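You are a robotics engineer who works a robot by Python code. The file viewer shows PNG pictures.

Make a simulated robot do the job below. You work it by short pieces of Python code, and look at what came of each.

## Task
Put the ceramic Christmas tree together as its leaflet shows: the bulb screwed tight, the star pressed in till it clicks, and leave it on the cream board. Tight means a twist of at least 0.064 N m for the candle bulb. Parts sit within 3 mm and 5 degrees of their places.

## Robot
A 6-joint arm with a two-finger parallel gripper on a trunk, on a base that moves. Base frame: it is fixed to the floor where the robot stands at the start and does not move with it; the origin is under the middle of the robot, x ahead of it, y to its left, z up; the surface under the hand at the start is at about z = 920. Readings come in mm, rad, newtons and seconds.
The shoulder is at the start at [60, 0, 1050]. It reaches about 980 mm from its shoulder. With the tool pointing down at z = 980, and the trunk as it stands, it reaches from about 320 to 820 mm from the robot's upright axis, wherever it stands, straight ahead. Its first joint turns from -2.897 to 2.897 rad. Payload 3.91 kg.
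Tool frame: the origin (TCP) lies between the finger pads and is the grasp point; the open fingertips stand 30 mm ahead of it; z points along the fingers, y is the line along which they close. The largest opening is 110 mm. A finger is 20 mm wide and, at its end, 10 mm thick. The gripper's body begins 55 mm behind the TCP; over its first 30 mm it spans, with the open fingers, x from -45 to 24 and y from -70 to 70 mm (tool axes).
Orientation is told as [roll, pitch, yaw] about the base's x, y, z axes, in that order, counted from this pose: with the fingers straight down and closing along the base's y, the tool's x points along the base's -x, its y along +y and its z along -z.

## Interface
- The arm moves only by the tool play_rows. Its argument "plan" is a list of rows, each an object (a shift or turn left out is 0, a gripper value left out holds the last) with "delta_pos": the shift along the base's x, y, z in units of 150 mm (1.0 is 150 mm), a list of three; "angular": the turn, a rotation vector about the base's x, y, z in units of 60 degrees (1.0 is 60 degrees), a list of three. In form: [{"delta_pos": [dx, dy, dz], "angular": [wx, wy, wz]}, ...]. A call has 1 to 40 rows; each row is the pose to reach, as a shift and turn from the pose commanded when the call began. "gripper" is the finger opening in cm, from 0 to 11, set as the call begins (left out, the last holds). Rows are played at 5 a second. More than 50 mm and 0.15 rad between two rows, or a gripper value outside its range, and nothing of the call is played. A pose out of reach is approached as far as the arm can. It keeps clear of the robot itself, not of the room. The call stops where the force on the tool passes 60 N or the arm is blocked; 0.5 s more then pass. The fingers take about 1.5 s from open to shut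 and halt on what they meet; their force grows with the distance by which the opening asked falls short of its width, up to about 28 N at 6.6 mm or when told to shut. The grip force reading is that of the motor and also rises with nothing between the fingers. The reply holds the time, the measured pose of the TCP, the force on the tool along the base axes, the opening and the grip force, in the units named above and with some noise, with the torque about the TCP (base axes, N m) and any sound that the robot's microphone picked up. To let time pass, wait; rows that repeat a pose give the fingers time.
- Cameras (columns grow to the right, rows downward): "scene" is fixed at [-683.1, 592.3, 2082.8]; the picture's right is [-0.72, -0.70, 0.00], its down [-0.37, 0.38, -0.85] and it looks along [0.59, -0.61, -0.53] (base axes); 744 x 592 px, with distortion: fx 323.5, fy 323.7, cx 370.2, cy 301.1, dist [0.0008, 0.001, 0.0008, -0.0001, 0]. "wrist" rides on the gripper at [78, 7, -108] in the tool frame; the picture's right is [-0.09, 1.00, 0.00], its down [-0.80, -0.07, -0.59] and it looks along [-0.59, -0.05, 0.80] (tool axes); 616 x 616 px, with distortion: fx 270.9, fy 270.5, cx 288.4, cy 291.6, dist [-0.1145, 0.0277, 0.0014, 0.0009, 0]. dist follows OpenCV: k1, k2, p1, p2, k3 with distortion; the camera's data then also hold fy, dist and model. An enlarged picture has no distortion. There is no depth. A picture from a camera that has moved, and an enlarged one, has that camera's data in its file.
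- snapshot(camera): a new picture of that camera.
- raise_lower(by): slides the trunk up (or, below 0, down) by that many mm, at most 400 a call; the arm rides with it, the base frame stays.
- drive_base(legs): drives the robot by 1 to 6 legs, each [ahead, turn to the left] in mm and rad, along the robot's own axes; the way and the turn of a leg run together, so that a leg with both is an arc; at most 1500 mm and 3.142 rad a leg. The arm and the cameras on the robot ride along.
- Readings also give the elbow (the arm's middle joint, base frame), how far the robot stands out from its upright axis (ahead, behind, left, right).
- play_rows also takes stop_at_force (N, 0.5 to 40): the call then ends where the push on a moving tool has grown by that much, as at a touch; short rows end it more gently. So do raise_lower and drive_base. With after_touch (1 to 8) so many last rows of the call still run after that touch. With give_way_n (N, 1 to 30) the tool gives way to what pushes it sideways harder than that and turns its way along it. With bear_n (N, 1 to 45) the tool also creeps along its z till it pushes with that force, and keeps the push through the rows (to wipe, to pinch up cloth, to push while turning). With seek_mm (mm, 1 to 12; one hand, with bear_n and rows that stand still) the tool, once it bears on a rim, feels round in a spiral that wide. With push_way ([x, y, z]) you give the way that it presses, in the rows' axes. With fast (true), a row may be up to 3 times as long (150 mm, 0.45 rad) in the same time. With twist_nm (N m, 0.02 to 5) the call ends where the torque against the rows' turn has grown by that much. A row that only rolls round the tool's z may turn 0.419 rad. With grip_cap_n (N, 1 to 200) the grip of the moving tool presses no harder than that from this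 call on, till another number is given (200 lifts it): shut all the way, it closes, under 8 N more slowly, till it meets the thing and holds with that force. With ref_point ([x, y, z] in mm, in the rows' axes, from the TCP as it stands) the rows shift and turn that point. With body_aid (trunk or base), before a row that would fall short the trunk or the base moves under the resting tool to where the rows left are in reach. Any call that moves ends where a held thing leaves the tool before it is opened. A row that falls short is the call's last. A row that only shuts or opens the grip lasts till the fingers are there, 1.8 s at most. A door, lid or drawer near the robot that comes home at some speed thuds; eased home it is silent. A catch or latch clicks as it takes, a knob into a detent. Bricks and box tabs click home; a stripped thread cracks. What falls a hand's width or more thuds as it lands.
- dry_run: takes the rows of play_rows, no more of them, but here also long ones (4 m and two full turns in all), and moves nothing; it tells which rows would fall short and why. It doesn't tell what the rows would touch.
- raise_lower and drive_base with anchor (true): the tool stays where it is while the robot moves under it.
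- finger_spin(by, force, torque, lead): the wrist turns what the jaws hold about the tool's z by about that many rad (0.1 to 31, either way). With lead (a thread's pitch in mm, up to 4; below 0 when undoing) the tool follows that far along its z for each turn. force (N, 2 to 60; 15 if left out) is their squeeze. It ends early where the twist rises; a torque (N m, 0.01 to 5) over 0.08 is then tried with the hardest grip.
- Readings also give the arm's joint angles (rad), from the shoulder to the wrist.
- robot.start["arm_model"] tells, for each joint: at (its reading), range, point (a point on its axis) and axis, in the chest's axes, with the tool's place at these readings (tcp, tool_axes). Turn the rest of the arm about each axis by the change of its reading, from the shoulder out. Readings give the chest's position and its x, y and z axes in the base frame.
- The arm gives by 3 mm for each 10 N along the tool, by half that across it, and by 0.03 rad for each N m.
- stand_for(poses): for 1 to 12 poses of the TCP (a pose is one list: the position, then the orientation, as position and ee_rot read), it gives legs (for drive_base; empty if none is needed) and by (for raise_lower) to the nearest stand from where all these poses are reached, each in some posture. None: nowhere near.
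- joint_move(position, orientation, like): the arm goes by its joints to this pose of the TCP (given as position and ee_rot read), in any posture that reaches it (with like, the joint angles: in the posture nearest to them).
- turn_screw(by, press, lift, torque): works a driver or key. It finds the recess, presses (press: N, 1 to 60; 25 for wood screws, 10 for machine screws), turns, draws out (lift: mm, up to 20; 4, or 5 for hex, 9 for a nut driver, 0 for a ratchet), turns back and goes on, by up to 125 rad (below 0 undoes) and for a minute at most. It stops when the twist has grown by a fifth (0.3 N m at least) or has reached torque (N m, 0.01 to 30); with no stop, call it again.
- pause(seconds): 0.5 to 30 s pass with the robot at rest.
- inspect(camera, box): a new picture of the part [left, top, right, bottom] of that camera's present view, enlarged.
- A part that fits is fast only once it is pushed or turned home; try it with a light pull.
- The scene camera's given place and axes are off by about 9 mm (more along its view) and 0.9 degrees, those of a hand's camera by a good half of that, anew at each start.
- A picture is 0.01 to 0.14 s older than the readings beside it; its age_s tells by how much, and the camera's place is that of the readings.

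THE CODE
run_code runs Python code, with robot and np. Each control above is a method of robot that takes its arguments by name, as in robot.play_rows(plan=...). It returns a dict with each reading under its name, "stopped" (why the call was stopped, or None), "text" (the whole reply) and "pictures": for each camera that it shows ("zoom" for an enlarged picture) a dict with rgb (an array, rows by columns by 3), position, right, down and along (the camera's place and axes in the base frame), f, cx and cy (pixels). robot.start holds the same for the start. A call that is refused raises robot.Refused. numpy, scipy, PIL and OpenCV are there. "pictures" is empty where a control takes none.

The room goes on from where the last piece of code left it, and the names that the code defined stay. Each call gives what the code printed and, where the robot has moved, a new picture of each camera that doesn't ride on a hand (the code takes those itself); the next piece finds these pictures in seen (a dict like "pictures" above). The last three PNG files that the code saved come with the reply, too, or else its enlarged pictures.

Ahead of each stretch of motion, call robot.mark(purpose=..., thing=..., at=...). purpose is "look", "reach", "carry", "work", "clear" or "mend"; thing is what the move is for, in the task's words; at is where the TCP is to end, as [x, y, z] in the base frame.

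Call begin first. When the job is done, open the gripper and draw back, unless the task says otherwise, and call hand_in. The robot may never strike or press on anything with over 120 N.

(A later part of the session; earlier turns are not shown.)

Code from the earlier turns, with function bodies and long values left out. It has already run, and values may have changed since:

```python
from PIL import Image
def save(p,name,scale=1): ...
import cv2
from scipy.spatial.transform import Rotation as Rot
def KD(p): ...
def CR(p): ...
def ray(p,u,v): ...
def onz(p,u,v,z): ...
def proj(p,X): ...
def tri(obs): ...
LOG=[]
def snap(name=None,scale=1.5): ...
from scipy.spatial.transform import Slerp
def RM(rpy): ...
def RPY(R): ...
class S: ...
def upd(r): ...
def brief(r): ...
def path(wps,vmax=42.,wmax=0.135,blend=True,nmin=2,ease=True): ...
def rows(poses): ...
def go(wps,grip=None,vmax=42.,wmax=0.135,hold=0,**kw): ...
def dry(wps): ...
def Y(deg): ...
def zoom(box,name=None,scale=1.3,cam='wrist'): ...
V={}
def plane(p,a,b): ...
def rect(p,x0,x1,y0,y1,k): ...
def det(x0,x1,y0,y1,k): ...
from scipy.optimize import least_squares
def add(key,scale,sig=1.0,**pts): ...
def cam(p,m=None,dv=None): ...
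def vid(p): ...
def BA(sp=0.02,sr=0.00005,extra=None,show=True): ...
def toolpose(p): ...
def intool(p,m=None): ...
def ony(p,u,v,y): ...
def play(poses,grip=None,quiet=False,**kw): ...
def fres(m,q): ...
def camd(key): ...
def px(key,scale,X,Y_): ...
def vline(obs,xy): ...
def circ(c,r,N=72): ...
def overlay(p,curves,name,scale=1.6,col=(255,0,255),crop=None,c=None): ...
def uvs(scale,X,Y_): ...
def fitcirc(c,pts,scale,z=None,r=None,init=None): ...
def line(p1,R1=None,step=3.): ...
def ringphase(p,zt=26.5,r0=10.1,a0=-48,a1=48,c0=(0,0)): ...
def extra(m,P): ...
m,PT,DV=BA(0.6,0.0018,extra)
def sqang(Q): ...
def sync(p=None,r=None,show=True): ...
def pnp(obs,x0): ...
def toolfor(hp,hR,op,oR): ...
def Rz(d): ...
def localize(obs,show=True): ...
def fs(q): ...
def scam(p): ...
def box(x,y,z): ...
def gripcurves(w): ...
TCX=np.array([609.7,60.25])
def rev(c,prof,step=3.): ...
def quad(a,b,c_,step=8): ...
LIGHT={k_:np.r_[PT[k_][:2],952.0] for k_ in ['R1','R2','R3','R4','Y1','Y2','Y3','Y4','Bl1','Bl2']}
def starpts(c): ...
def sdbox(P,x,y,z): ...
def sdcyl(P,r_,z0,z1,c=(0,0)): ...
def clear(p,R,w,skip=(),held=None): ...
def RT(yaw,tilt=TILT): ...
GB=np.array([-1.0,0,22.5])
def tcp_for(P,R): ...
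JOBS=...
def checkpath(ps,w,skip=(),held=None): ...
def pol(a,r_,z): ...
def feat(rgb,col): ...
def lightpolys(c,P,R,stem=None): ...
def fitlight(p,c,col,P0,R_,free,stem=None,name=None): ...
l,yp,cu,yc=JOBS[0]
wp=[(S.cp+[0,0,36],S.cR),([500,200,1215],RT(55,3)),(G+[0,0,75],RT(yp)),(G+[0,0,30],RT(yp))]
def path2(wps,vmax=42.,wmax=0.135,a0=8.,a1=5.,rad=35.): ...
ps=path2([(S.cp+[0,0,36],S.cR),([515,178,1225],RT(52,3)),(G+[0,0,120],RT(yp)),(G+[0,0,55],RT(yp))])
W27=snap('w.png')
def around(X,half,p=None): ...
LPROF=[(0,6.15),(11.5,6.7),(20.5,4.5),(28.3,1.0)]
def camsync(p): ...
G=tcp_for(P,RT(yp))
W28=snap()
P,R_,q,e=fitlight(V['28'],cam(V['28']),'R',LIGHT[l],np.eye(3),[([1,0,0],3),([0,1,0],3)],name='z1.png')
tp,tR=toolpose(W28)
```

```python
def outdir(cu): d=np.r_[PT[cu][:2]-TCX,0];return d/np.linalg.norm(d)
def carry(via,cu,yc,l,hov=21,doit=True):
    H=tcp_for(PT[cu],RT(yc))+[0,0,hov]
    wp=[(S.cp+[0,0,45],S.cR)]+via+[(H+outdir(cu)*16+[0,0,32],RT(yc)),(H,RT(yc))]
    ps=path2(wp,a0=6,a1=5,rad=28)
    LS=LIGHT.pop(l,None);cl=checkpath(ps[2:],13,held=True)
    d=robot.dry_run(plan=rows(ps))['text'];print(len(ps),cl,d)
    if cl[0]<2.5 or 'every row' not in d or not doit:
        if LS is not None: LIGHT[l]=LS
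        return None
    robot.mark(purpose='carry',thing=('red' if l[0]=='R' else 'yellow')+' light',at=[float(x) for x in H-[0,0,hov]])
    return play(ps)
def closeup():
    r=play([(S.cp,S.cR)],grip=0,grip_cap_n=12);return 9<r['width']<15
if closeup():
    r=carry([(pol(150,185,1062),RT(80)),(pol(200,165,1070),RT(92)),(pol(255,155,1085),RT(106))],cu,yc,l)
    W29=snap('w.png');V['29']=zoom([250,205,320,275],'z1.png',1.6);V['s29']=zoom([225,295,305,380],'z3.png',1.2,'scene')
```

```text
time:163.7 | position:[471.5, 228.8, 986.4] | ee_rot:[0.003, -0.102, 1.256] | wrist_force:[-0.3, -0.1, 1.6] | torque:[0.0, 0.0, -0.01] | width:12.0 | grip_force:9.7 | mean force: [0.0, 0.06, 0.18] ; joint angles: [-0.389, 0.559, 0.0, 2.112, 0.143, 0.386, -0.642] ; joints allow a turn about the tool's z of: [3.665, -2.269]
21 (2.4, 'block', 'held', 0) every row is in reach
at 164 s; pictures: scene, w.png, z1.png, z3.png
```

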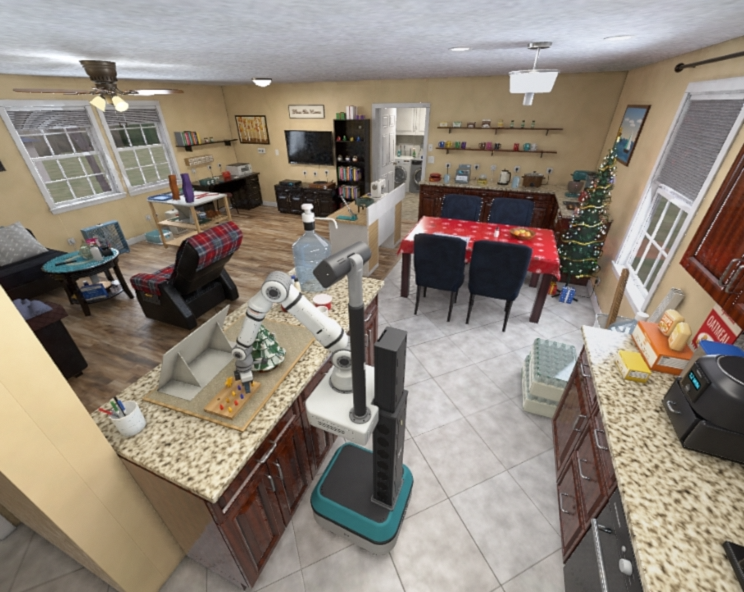

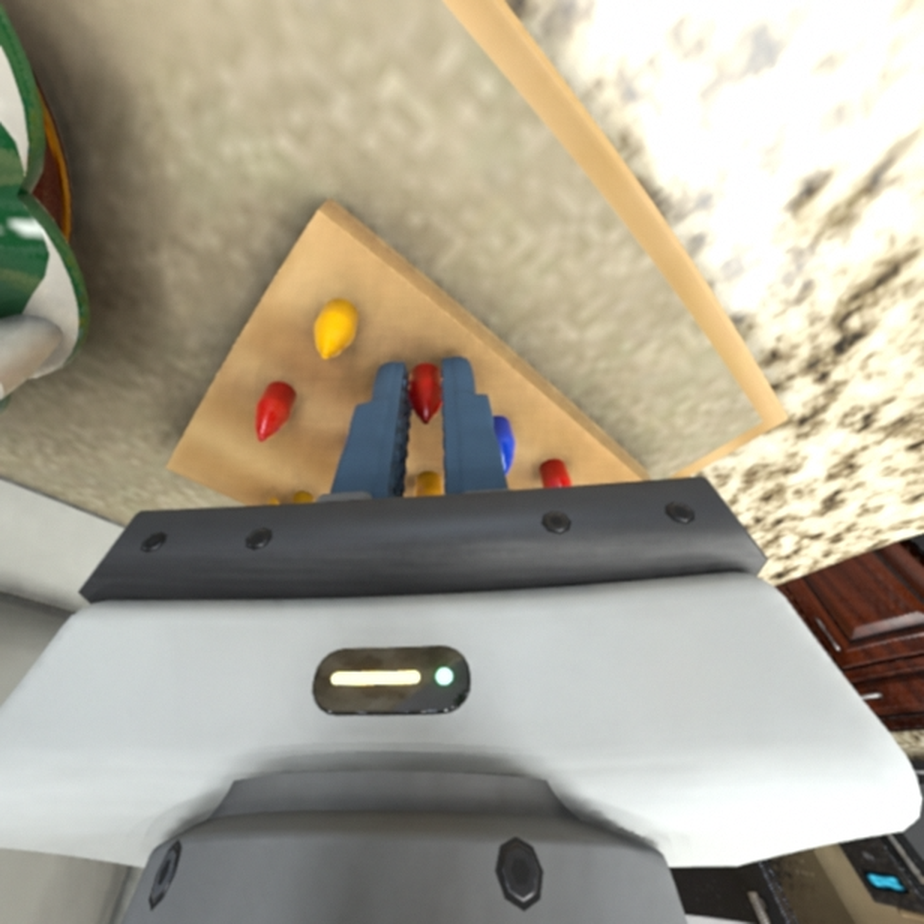

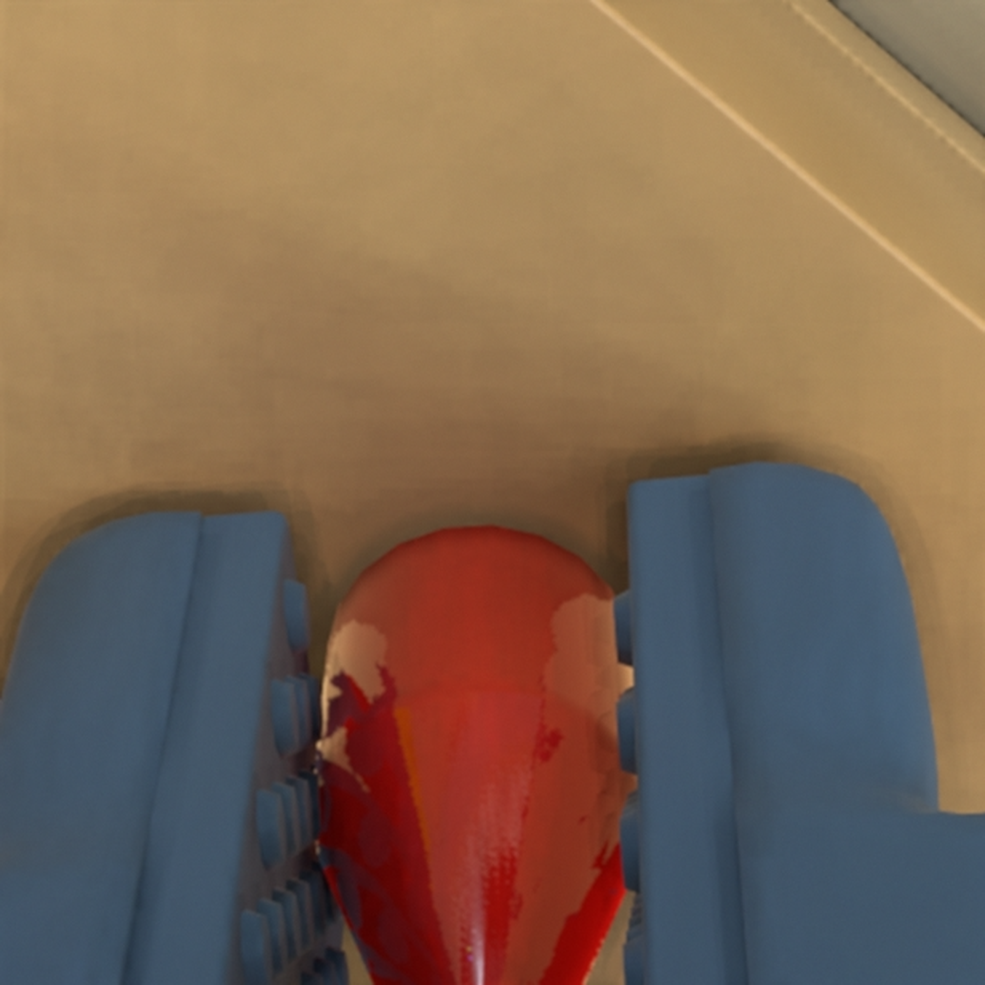

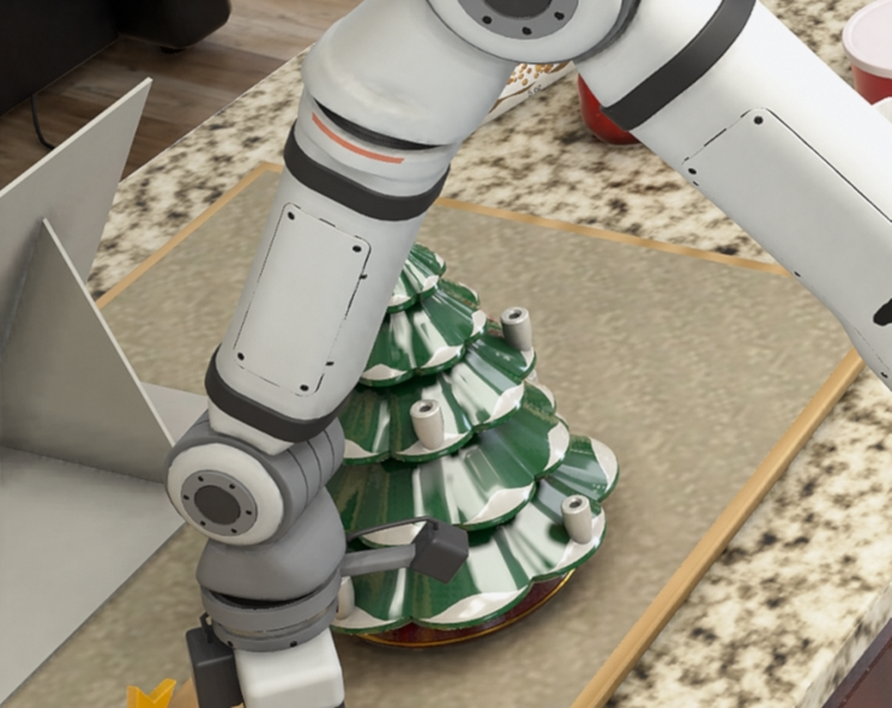

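```python
def carry(via,cu,yc,l,hov=21,doit=True):
    H=tcp_for(PT[cu],RT(yc))+[0,0,hov]
    wp=[(S.cp+[0,0,45],S.cR)]+via+[(H+outdir(cu)*16+[0,0,32],RT(yc)),(H,RT(yc))]
    ps=path2(wp,a0=6,a1=5,rad=28)
    LS=LIGHT.pop(l,None);cl=checkpath(ps,13,skip=('block',),held=True)
    d=robot.dry_run(plan=rows(ps))['text'];print(len(ps),cl,d)
    if cl[0]<2.5 or 'every row' not in d or not doit:
        if LS is not None: LIGHT[l]=LS
        return None
    robot.mark(purpose='carry',thing=('red' if l[0]=='R' else 'yellow')+' light',at=[float(x) for x in H-[0,0,hov]])
    return play(ps)
r=carry([(pol(150,185,1062),RT(80)),(pol(200,165,1070),RT(92)),(pol(255,155,1085),RT(106))],cu,yc,l)
W30=snap('w.png');V['30']=zoom([245,200,325,290],'z1.png',1.6);V['s30']=zoom([225,295,305,380],'z3.png',1.2,'scene')
```

```text
21 (7.0, 'tree', 'held', 20) every row is in reach
time:168.2 | position:[655.6, -32.7, 1059.6] | ee_rot:[0.0, -0.108, 2.022] | wrist_force:[-0.6, -0.1, 0.0] | torque:[0.01, 0.01, 0.02] | width:12.0 | grip_force:9.6 | joint angles: [0.279, 0.559, 0.0, 1.812, 0.138, 0.817, -2.044] ; joints allow a turn about the tool's z of: [5.061, -0.873]
at 168 s; pictures: scene, w.png, z1.png, z3.png
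```

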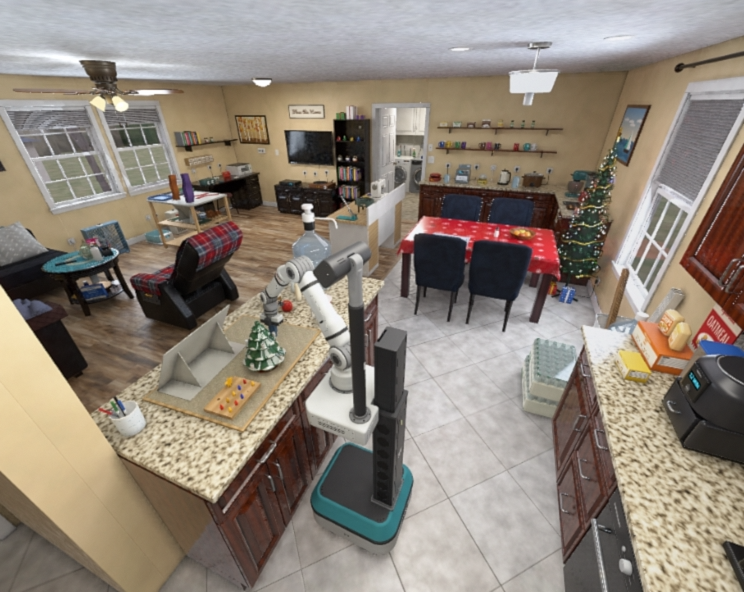

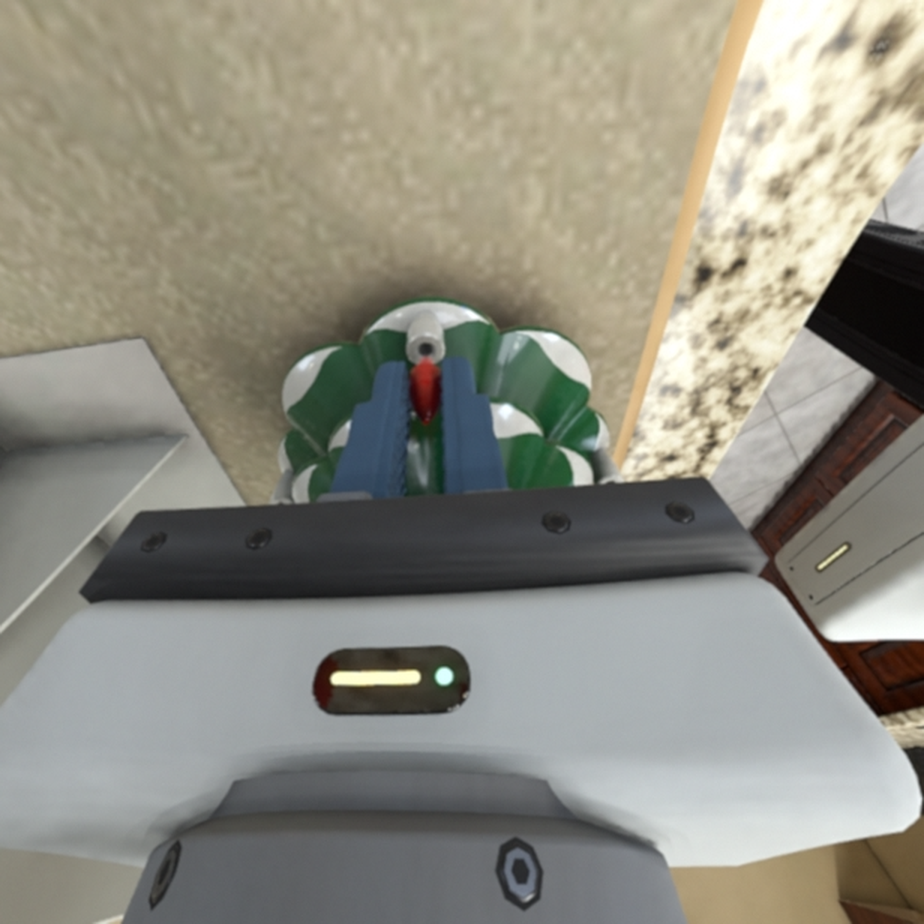

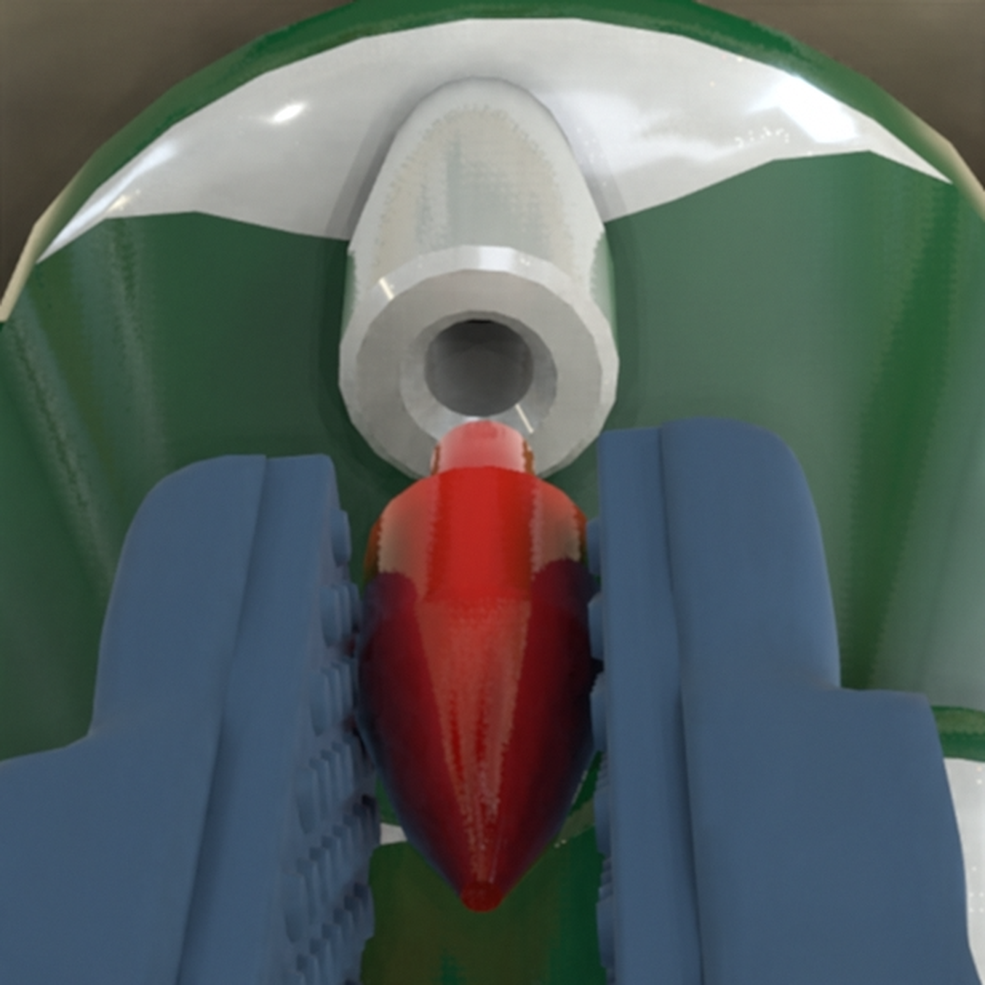

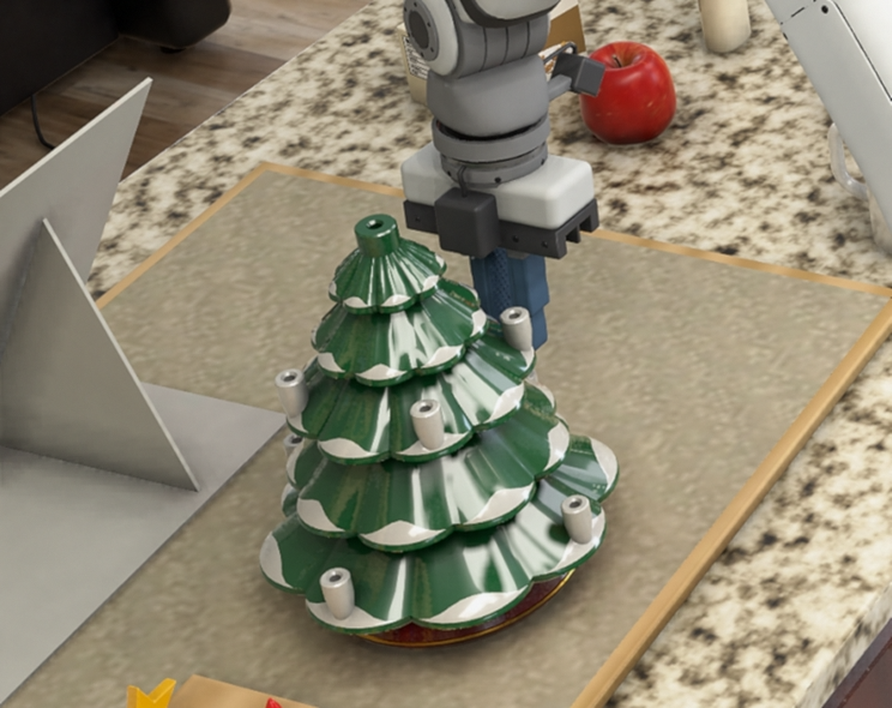

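```python
def ringpt(c,C,R,r_,which):
    uv=proj(c,circ([0,0,0],r_,181)@R.T+C);return uv[np.argmin(uv[:,1])]
def inhand(key,tip,bot,z0=22.3,stem=None,ls=11.0):
    """pose of the held light in the tool frame from its tip and the front edge of its head"""
    ct=intool(V[key]);Rl=RT(0).T
    def pose(q):
        R=Rot.from_rotvec([0,q[3]*0.01,0]).as_matrix()@Rl;return q[:3]-R@[0,0,11.5],R
    def f(q):
        P,R=pose(q);o=list((proj(ct,P+R@[0,0,28.3])[0]-uvs(1.6,*tip))/1.0);b=ringpt(ct,P,R,6.15,0)
        o+=[(b[1]-uvs(1.6,*bot)[1]),(q[2]-z0)/0.7,q[3]/3.0,(q[1]-0.1)/0.5]
        if stem: o.append(ringpt(ct,P-R@[0,0,ls],R,3.0,0)[1]-uvs(1.6,*stem)[1])
        return o
    s_=least_squares(f,np.r_[GB,0]);return pose(s_.x)+(s_.x,)
hP,hRl,q=inhand('30',(481,896),(484,466));print(q)
ct=intool(V['30'])
for ls in (9,10,11,12): print(ls,(ringpt(ct,hP-hRl@[0,0,ls],hRl,3.0,0)+.5)*1.6-.5)
c=cam(V['30'])
print(fitcirc(c,[(402,377),(425,330),(480,310),(535,330),(557,377),(540,420),(418,420)],1.6,z=1005.8,init=[653,-29,5]))
print(fitcirc(c,[(425,367),(440,334),(480,320),(518,335),(533,367),(518,402),(480,416),(440,402)],1.6,z=1004.3,init=[653,-29,3]))
print(onz(c,*uvs(1.6,479.5,377),1005.8),PT[cu])
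tp,tR=toolpose(W30);print('stem end',tp+tR@(hP-hRl@[0,0,11]))
cs=[circ([0,0,z],r_)@(tR@hRl).T+tp+tR@hP for z,r_ in LPROF+[(-10,3)]]+[circ(PT[cu],r_) for r_ in (4.7,7.6)]
overlay(V['30'],cs,'z1.png');
```

```text
[-0.64  0.1  22.3   0.07]
9 [485.1  428.81]
10 [485.18 419.52]
11 [485.27 410.32]
12 [485.35 401.2 ]
(array([654.32, -28.63,   4.68]), np.float64(0.04743836945340174))
(array([654.32, -28.47,   3.31]), np.float64(0.02745147639614043))
[ 654.37  -28.78 1005.8 ] [ 652.95  -29.47 1005.8 ]
stem end [ 654.33  -29.79 1016.24]
at 168 s; pictures: z1.png
```

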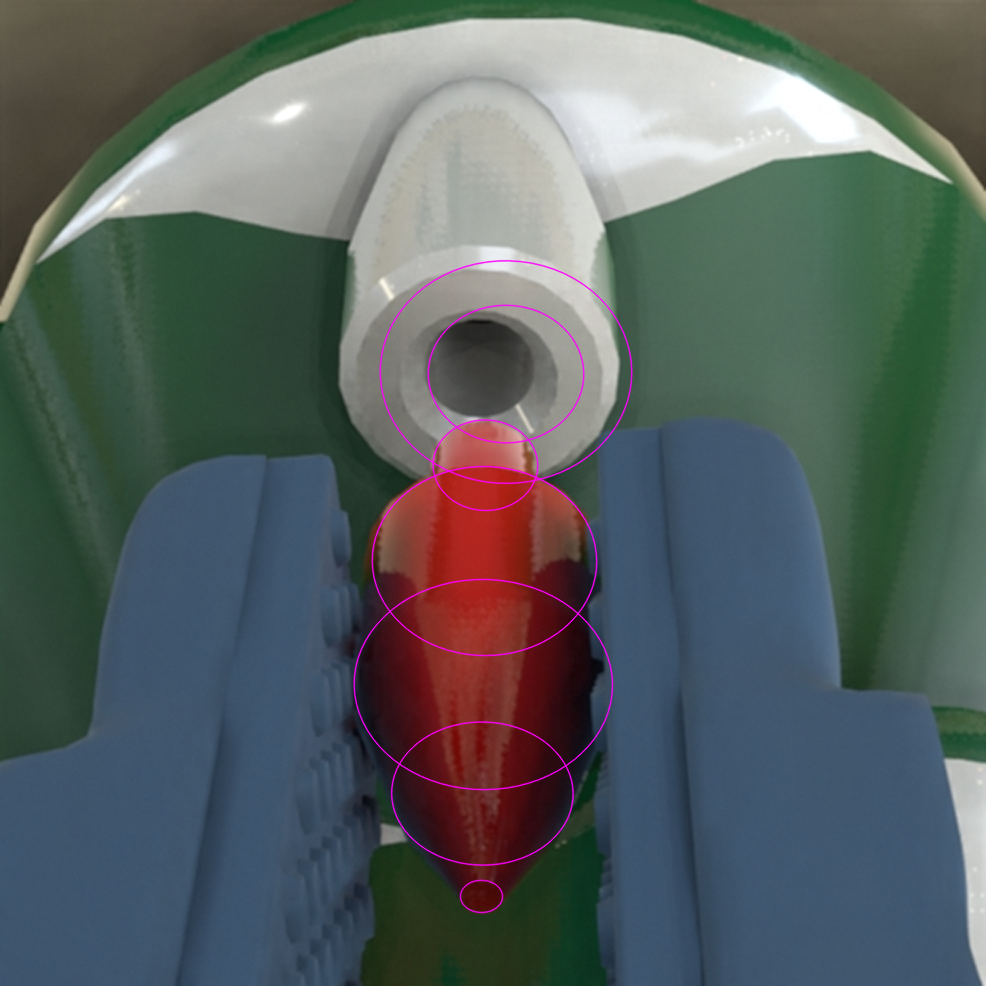

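```python
def insert(Wp,cupP,hP,hRl,force=4,over=4):
    camsync(Wp)
    end=S.cp+S.cR@(hP-hRl@[0,0,11]);bot=S.cp+S.cR@hP
    d=np.r_[cupP[:2]-end[:2],0];gap=end[2]-cupP[2];tot=bot[2]-cupP[2]
    print('shift',d,'gap',round(gap,1),'to seat',round(tot,1))
    p0=S.cp.copy();R_=S.cR
    zs=[gap*0.2,gap*0.5,gap*0.78]+list(np.arange(gap,tot+over,1.8))
    ps=[(p0+d*min(1,(k+1)/2)-[0,0,z],R_) for k,z in enumerate(zs)]
    z0=S.p[2];r=play(ps,stop_at_force=force)
    p=snap();print('went down',round(p0[2]-toolpose(p)[0][2],1),round(z0-S.p[2],1),'of',round(tot,1))
    return p
W31=insert(W30,np.array([654.35,-28.7,1005.8]),hP,hRl)
V['31']=zoom([245,200,325,290],'z1.png',1.6)
```

```text
shift [0.02 1.09 0.  ] gap 10.4 to seat 21.4
time:171.0 | position:[655.2, -31.7, 1041.8] | ee_rot:[0.0, -0.108, 2.022] | wrist_force:[-0.4, -0.8, 1.6] | torque:[0.01, 0.0, 0.04] | width:12.0 | grip_force:10.2 | joint angles: [0.278, 0.592, 0.0, 1.82, 0.143, 0.773, -2.051] ; joints allow a turn about the tool's z of: [5.061, -0.873] ; stopped in row 11: the force on the tool changed by as much as was asked; the commanded pose now lies on the row's line, as far along as the tool got
went down 21.2 17.8 of 21.4
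at 171 s; pictures: scene, z1.png
```

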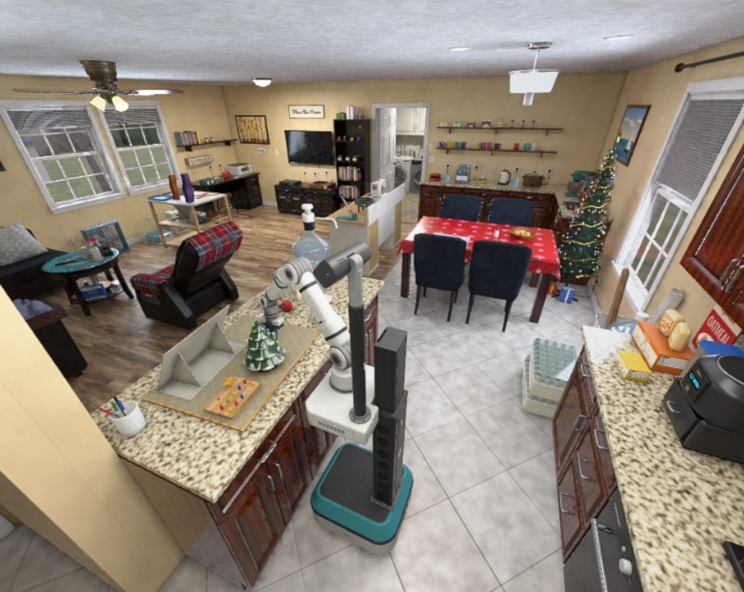

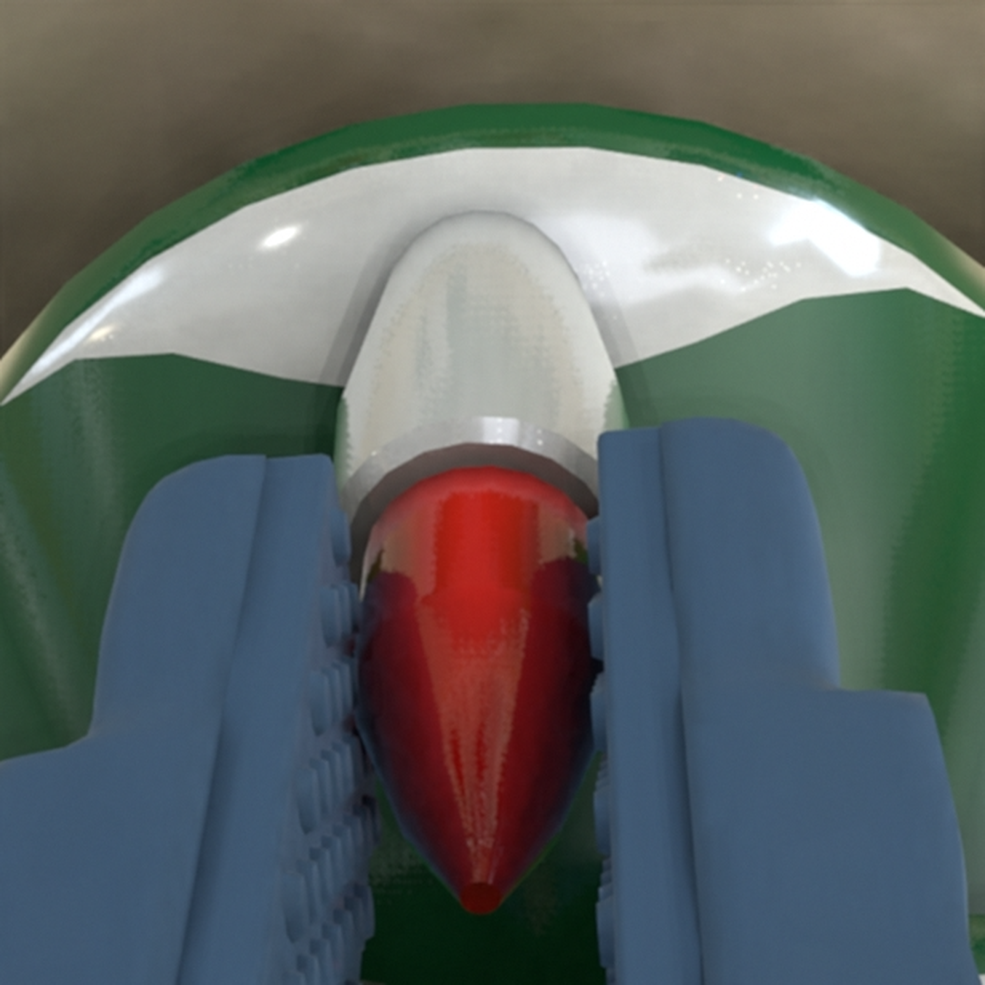

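```python
c=cam(V['30']);print(fitcirc(c,[(354,370),(375,315),(425,277),(485,268),(545,285),(590,325),(603,375)],1.6,z=1005.8,init=[653,-29,7]))
def seatgap(key,cupfront,hP,hRl,r_=7.45):
    ct=intool(V[key]);gs=np.arange(-3,8,0.1)
    v=[ringpt(ct,hP-hRl@[0,0,g],hRl,r_,0)[1] for g in gs];return round(float(gs[np.argmin(np.abs(np.array(v)-uvs(1.6,0,cupfront)[1]))]),1)
print('gap',seatgap('31',443,hP,hRl))
def nextpick(via,l,yp,cu,doit=True):
    G=tcp_for(LIGHT[l],RT(yp))
    wp=[(S.cp+outdir(cu)*14+[0,0,34],S.cR)]+via+[(G+[0,0,52],RT(yp)),(G,RT(yp))]
    ps=path2(wp,a0=6,a1=3.5,rad=24)
    cl=checkpath(ps[2:],23,skip=('block',l,'in'+cu));d=robot.dry_run(plan=rows(ps))['text'];print(len(ps),cl,d)
    if cl[0]<2.5 or 'every row' not in d or not doit: return None
    robot.mark(purpose='reach',thing=('red' if l[0]=='R' else 'yellow')+' light',at=[float(x) for x in G])
    r=play(ps)
    p=snap();z=zoom([250,225,320,295])
    P,R_,q,e=fitlight(z,cam(z),l[0],LIGHT[l],np.eye(3),[([1,0,0],3),([0,1,0],3)],name='z1.png')
    tp,tR=toolpose(p);b=tR.T@(P+[0,0,11.5]-(tp+[0,0,(S.p[2]-tp[2])/2]));print('light',P-LIGHT[l],'belly in tool',b,'fit',round(e,2))
    return b
def release(l,cu):
    robot.mark(purpose='clear',thing=('red' if l[0]=='R' else 'yellow')+' light',at=[float(x) for x in S.cp+outdir(cu)*14+[0,0,34]])
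    r=play([(S.cp,S.cR)],grip=23);LIGHT['in'+cu]=PT[cu].copy()
    p=snap();z=zoom([245,200,325,290],'z2.png',1.3);sync(p,show=False);return z
V['32']=release(l,cu)
l2,yp,cu2,yc=JOBS[1]
b=nextpick([(pol(255,155,1085),RT(102)),(pol(200,175,1075),RT(82)),(pol(145,230,1060),RT(63))],l2,yp,cu)
```

```text
(array([654.32, -28.52,   7.57]), np.float64(0.09145920294134235))
gap 0.2
time:171.5 | position:[655.3, -31.6, 1041.4] | ee_rot:[0.0, -0.108, 2.022] | wrist_force:[0.2, -0.5, -0.7] | torque:[0.0, 0.0, -0.04] | width:23.2 | grip_force:0.1 | mean force: [-0.09, -0.21, 0.2] ; joint angles: [0.278, 0.592, 0.0, 1.82, 0.143, 0.773, -2.051] ; joints allow a turn about the tool's z of: [5.061, -0.873]
25 (8.0, 'Bl2', 'finger', 22) every row is in reach
time:176.9 | position:[432.5, 302.2, 986.6] | ee_rot:[0.003, -0.106, 0.963] | wrist_force:[0.7, -0.4, 0.6] | torque:[0.01, -0.01, 0.03] | width:23.2 | grip_force:0.1 | joint angles: [-0.571, 0.599, 0.0, 2.026, 0.016, 0.41, -0.051] ; joints allow a turn about the tool's z of: [2.967, -2.967]
light [-1.67  0.29  0.  ] belly in tool [-0.62 -2.12 22.39] fit 4.02
at 177 s; pictures: scene, z2.png, z1.png
```

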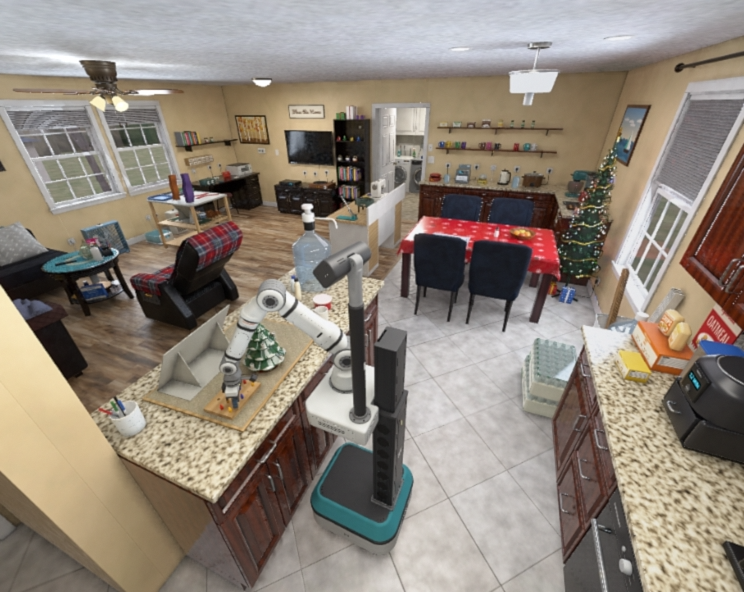

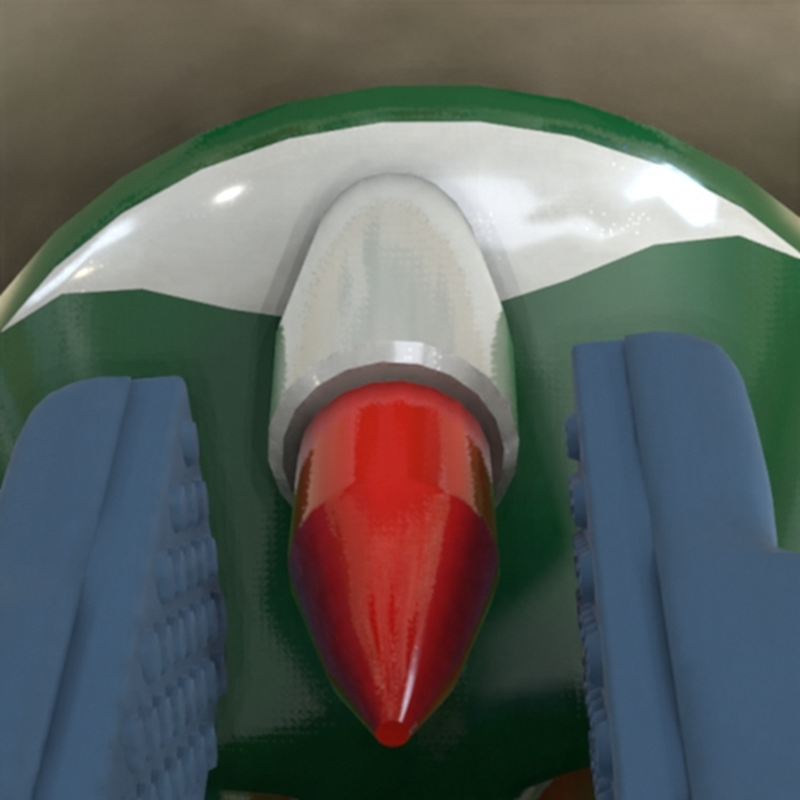

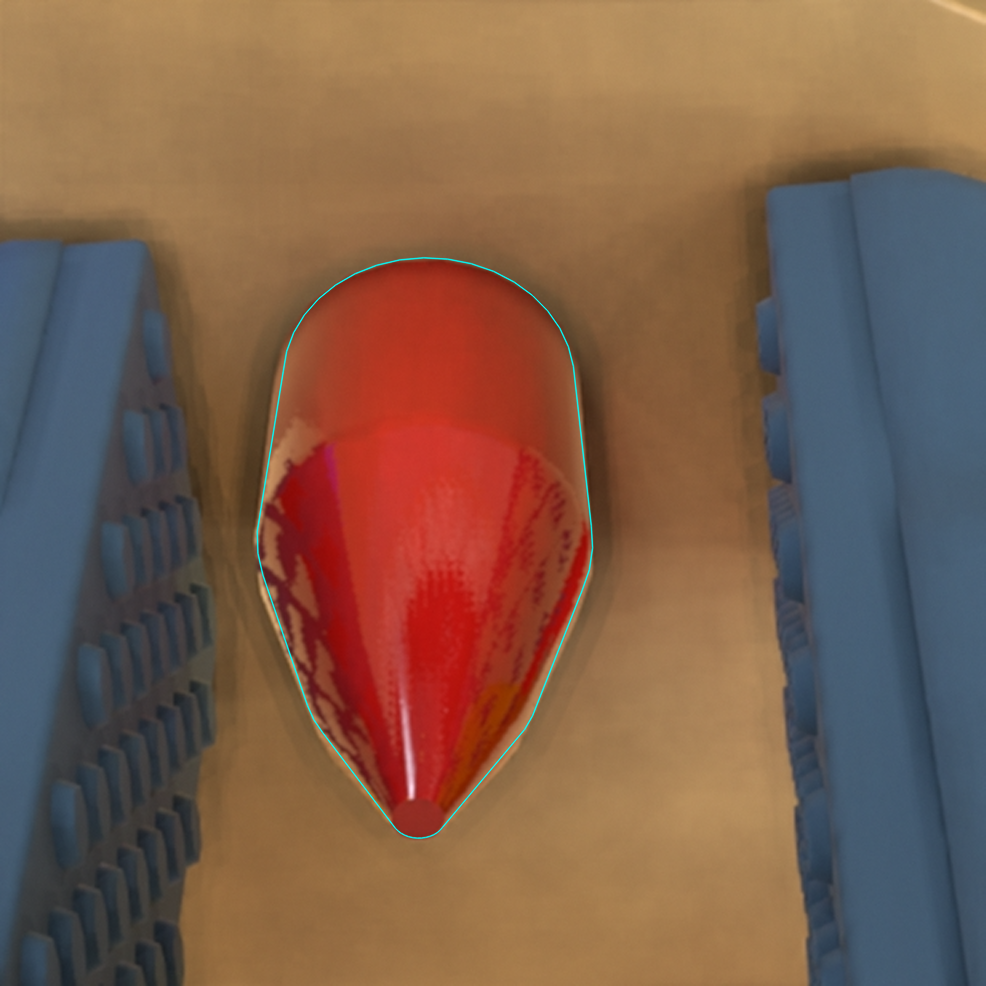

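```python
def closeup(b):
    d=S.cR@((b-GB)*[1,1,0]);tp,tR=toolpose(LOG[-1]['p']);S.cp=(tp+S.p)/2
    ps=[(S.cp+d,S.cR)]*(5 if np.linalg.norm(d)>0.7 else 1)
    r=play(ps,grip=0,grip_cap_n=12)
    if r['grip_force']<7: r=play([(S.cp,S.cR)]*2)
    return 9<r['width']<15
def hoverpic(key):
    W=snap();V[key]=zoom([245,200,325,290],'z1.png',1.6);return W
l,yp,cu,yc=JOBS[1]
if closeup(b):
    r=carry([(pol(140,235,1062),RT(46)),(pol(185,155,1085),RT(30))],cu,yc,l)
    WH=hoverpic('33');V['s33']=zoom([225,295,305,380],'z3.png',1.2,'scene')
```

```text
time:178.5 | position:[434.5, 300.8, 987.1] | ee_rot:[0.003, -0.106, 0.962] | wrist_force:[0.2, 0.4, 0.7] | torque:[0.01, -0.01, 0.02] | width:12.6 | grip_force:9.5 | mean force: [-0.06, 0.01, 0.19] ; joint angles: [-0.565, 0.597, 0.0, 2.028, 0.017, 0.41, -0.056] ; joints allow a turn about the tool's z of: [2.967, -2.967]
17 (7.3, 'tree', 'held', 16) every row is in reach
time:182.3 | position:[516.7, 14.4, 1061.3] | ee_rot:[-0.004, -0.101, 0.454] | wrist_force:[-1.4, -0.8, -0.3] | torque:[0.01, -0.02, 0.03] | width:12.6 | grip_force:10.6 | joint angles: [0.089, 0.278, 0.0, 2.306, 0.033, 0.459, -0.218] ; joints allow a turn about the tool's z of: [3.142, -2.793]
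at 182 s; pictures: scene, z1.png, z3.png
```

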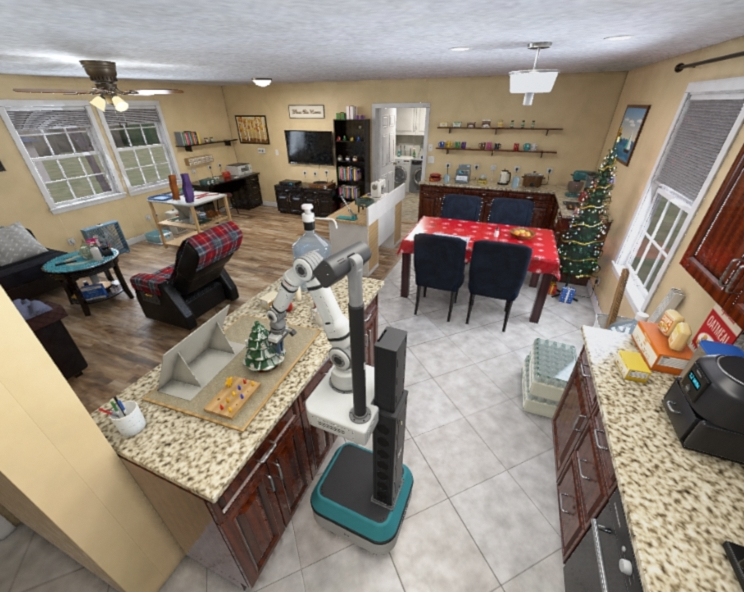

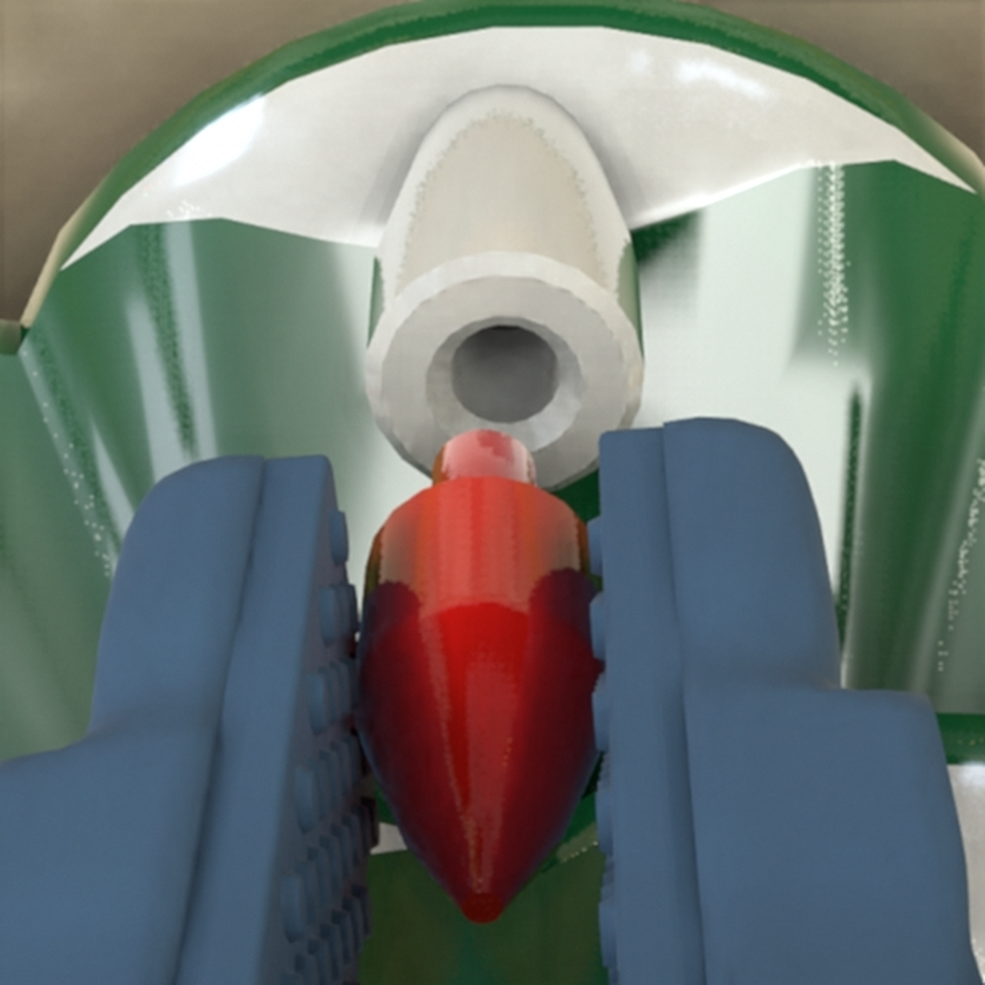

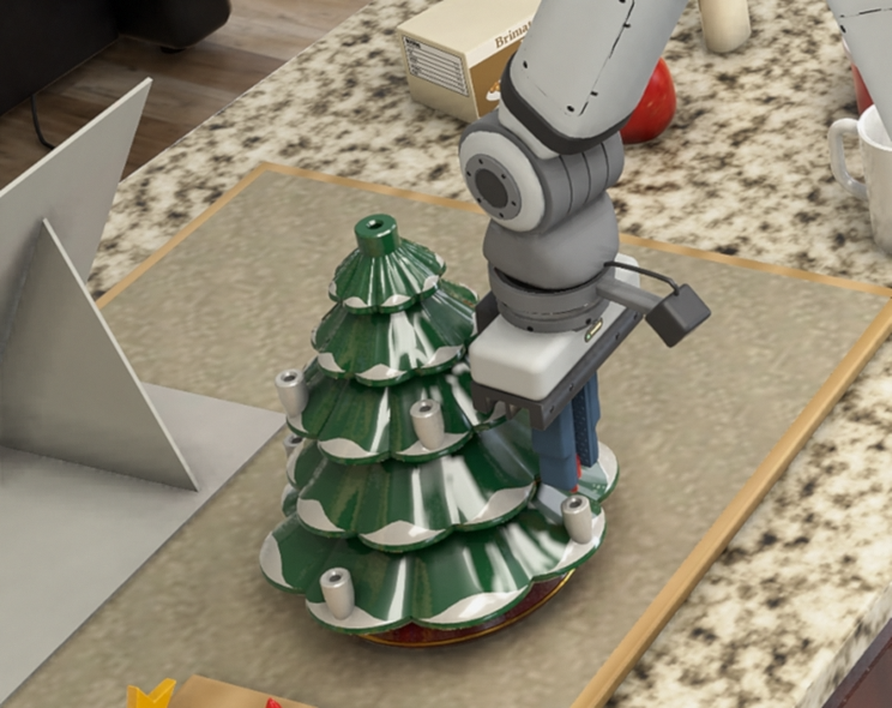

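```python
def aim(key,cu,cup,tip,bot,stem,z0):
    hP,hRl,q=inhand(key,tip,(0,bot),z0=z0,stem=(0,stem),ls=10.0)
    tp,tR=toolpose(V[key]);dz=(S.p[2]-tp[2])/2
    X=onz(cam(V[key]),*uvs(1.6,*cup),PT[cu][2]-dz);print('in hand',q,'cup',X-PT[cu])
    return X,hP,hRl
X,hP,hRl=aim('33',cu,(504,384),(483,906),477,431,b[2])
W=insert(WH,X,hP,hRl);V['34']=zoom([245,200,325,290],'z1.png',1.6)
```

```text
in hand [-1.31  0.13 22.36 -0.25] cup [ 0.09  1.62 -0.45]
shift [0.23 1.1  0.  ] gap 10.4 to seat 21.4
time:185.1 | position:[516.9, 15.6, 1039.9] | ee_rot:[-0.004, -0.101, 0.454] | wrist_force:[-0.9, -1.1, 0.2] | torque:[-0.02, 0.02, 0.01] | width:12.6 | grip_force:10.2 | joint angles: [0.086, 0.326, 0.0, 2.314, 0.038, 0.4, -0.22] ; joints allow a turn about the tool's z of: [3.142, -2.793] ; stopped in row 12: the force on the tool changed by as much as was asked; the commanded pose now lies on the row's line, as far along as the tool got
went down 19.7 21.4 of 21.4
at 185 s; pictures: scene, z1.png
```

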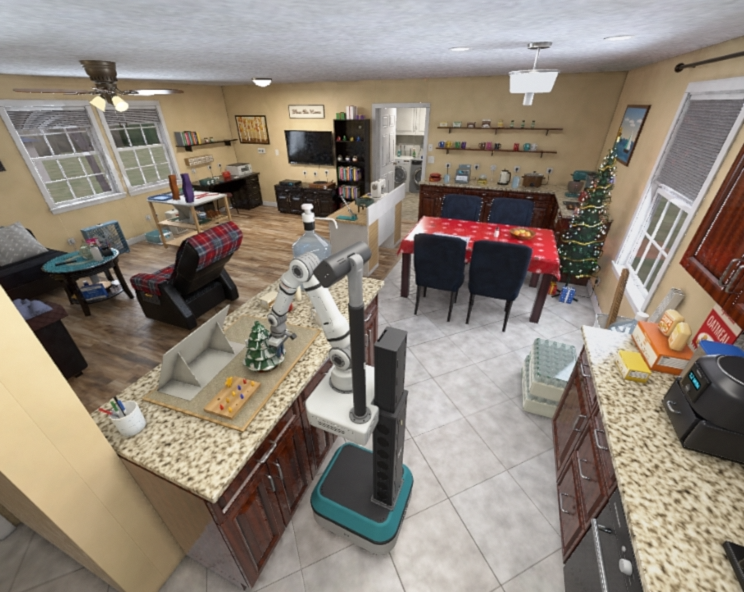

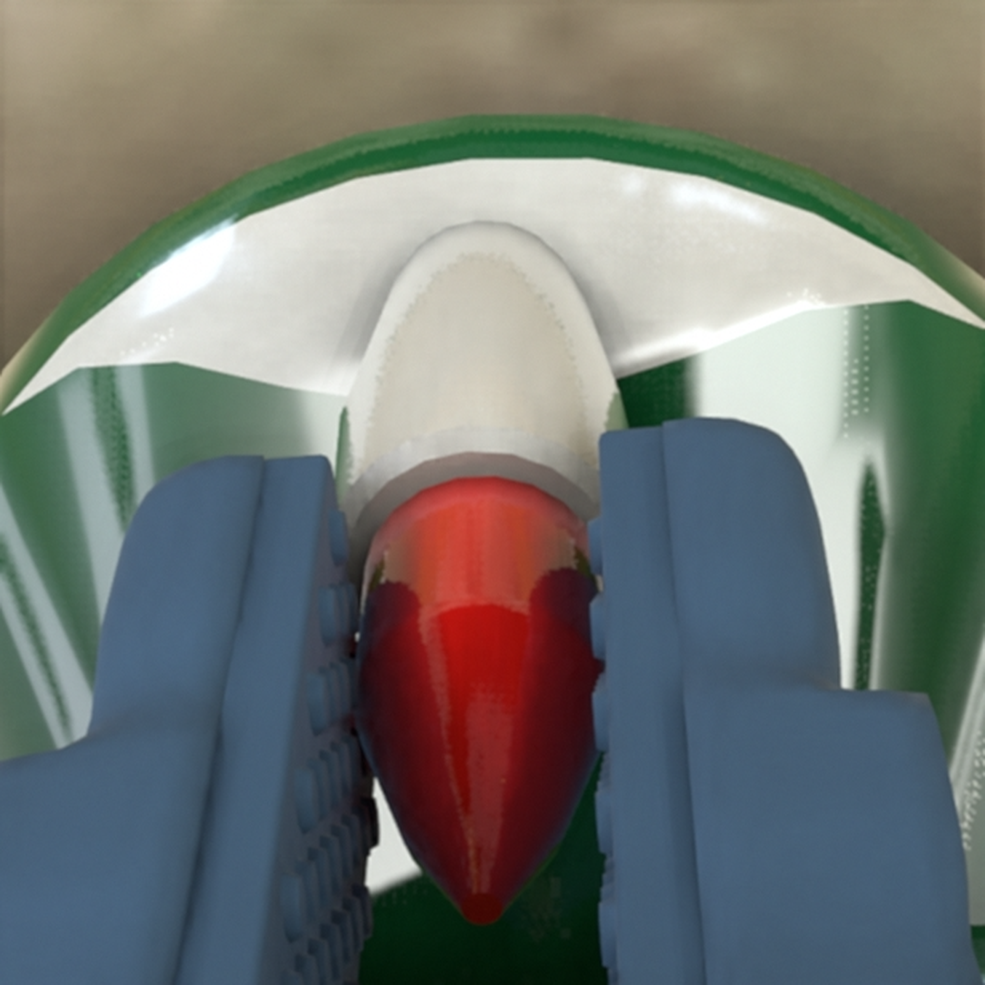

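```python
print('gap',seatgap('34',452,hP,hRl))
V['35']=release(l,cu)
pc=cu;l,yp,cu,yc=JOBS[2]
b=nextpick([(pol(180,165,1085),RT(18)),(pol(135,255,1066),RT(-8))],l,yp,pc)
if b is not None and abs(b[1])<4 and abs(b[0]+1)<4 and closeup(b):
    r=carry([(pol(118,250,1088),RT(-42)),(pol(116,160,1095),RT(-60))],cu,yc,l)
    if r: WH=hoverpic('36');V['s36']=zoom([225,295,305,380],'z3.png',1.2,'scene')
```

```text
gap 0.4
time:185.7 | position:[517.7, 16.1, 1039.8] | ee_rot:[-0.006, -0.099, 0.454] | wrist_force:[0.4, 0.3, -0.2] | torque:[0.01, -0.02, 0.01] | width:22.6 | grip_force:0.0 | mean force: [-0.86, -0.78, 0.32] ; joint angles: [0.084, 0.328, 0.0, 2.311, 0.033, 0.403, -0.213] ; joints allow a turn about the tool's z of: [3.142, -2.793]
21 (10.5, 'tree', 'finger', 0) every row is in reach
time:190.2 | position:[457.2, 361.6, 986.7] | ee_rot:[0.001, -0.105, -0.351] | wrist_force:[-0.7, -0.8, -0.6] | torque:[-0.04, 0.0, 0.03] | width:22.6 | grip_force:0.1 | joint angles: [-0.641, 0.721, 0.0, 1.759, -0.173, 0.642, 1.484] ; joints allow a turn about the tool's z of: [1.396, -4.363]
light [ 0.13 -1.23  0.  ] belly in tool [-1.12 -0.3  23.58] fit 2.41
time:191.7 | position:[456.1, 360.8, 986.6] | ee_rot:[0.009, -0.109, -0.352] | wrist_force:[0.0, -0.1, 0.7] | torque:[0.02, 0.0, -0.02] | width:12.4 | grip_force:9.7 | joint angles: [-0.641, 0.716, 0.0, 1.766, -0.18, 0.634, 1.489] ; joints allow a turn about the tool's z of: [1.396, -4.363]
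16 (7.2, 'tree', 'held', 15) every row is in reach
time:195.3 | position:[565.0, 153.5, 1060.2] | ee_rot:[0.008, -0.111, -1.117] | wrist_force:[0.2, 0.3, -0.2] | torque:[0.04, 0.05, 0.03] | width:12.3 | grip_force:10.4 | joint angles: [-0.213, 0.492, 0.0, 1.932, -0.168, 0.73, 1.81] ; joints allow a turn about the tool's z of: [1.222, -4.712]
at 195 s; pictures: scene, z2.png, z1.png, z3.png
```

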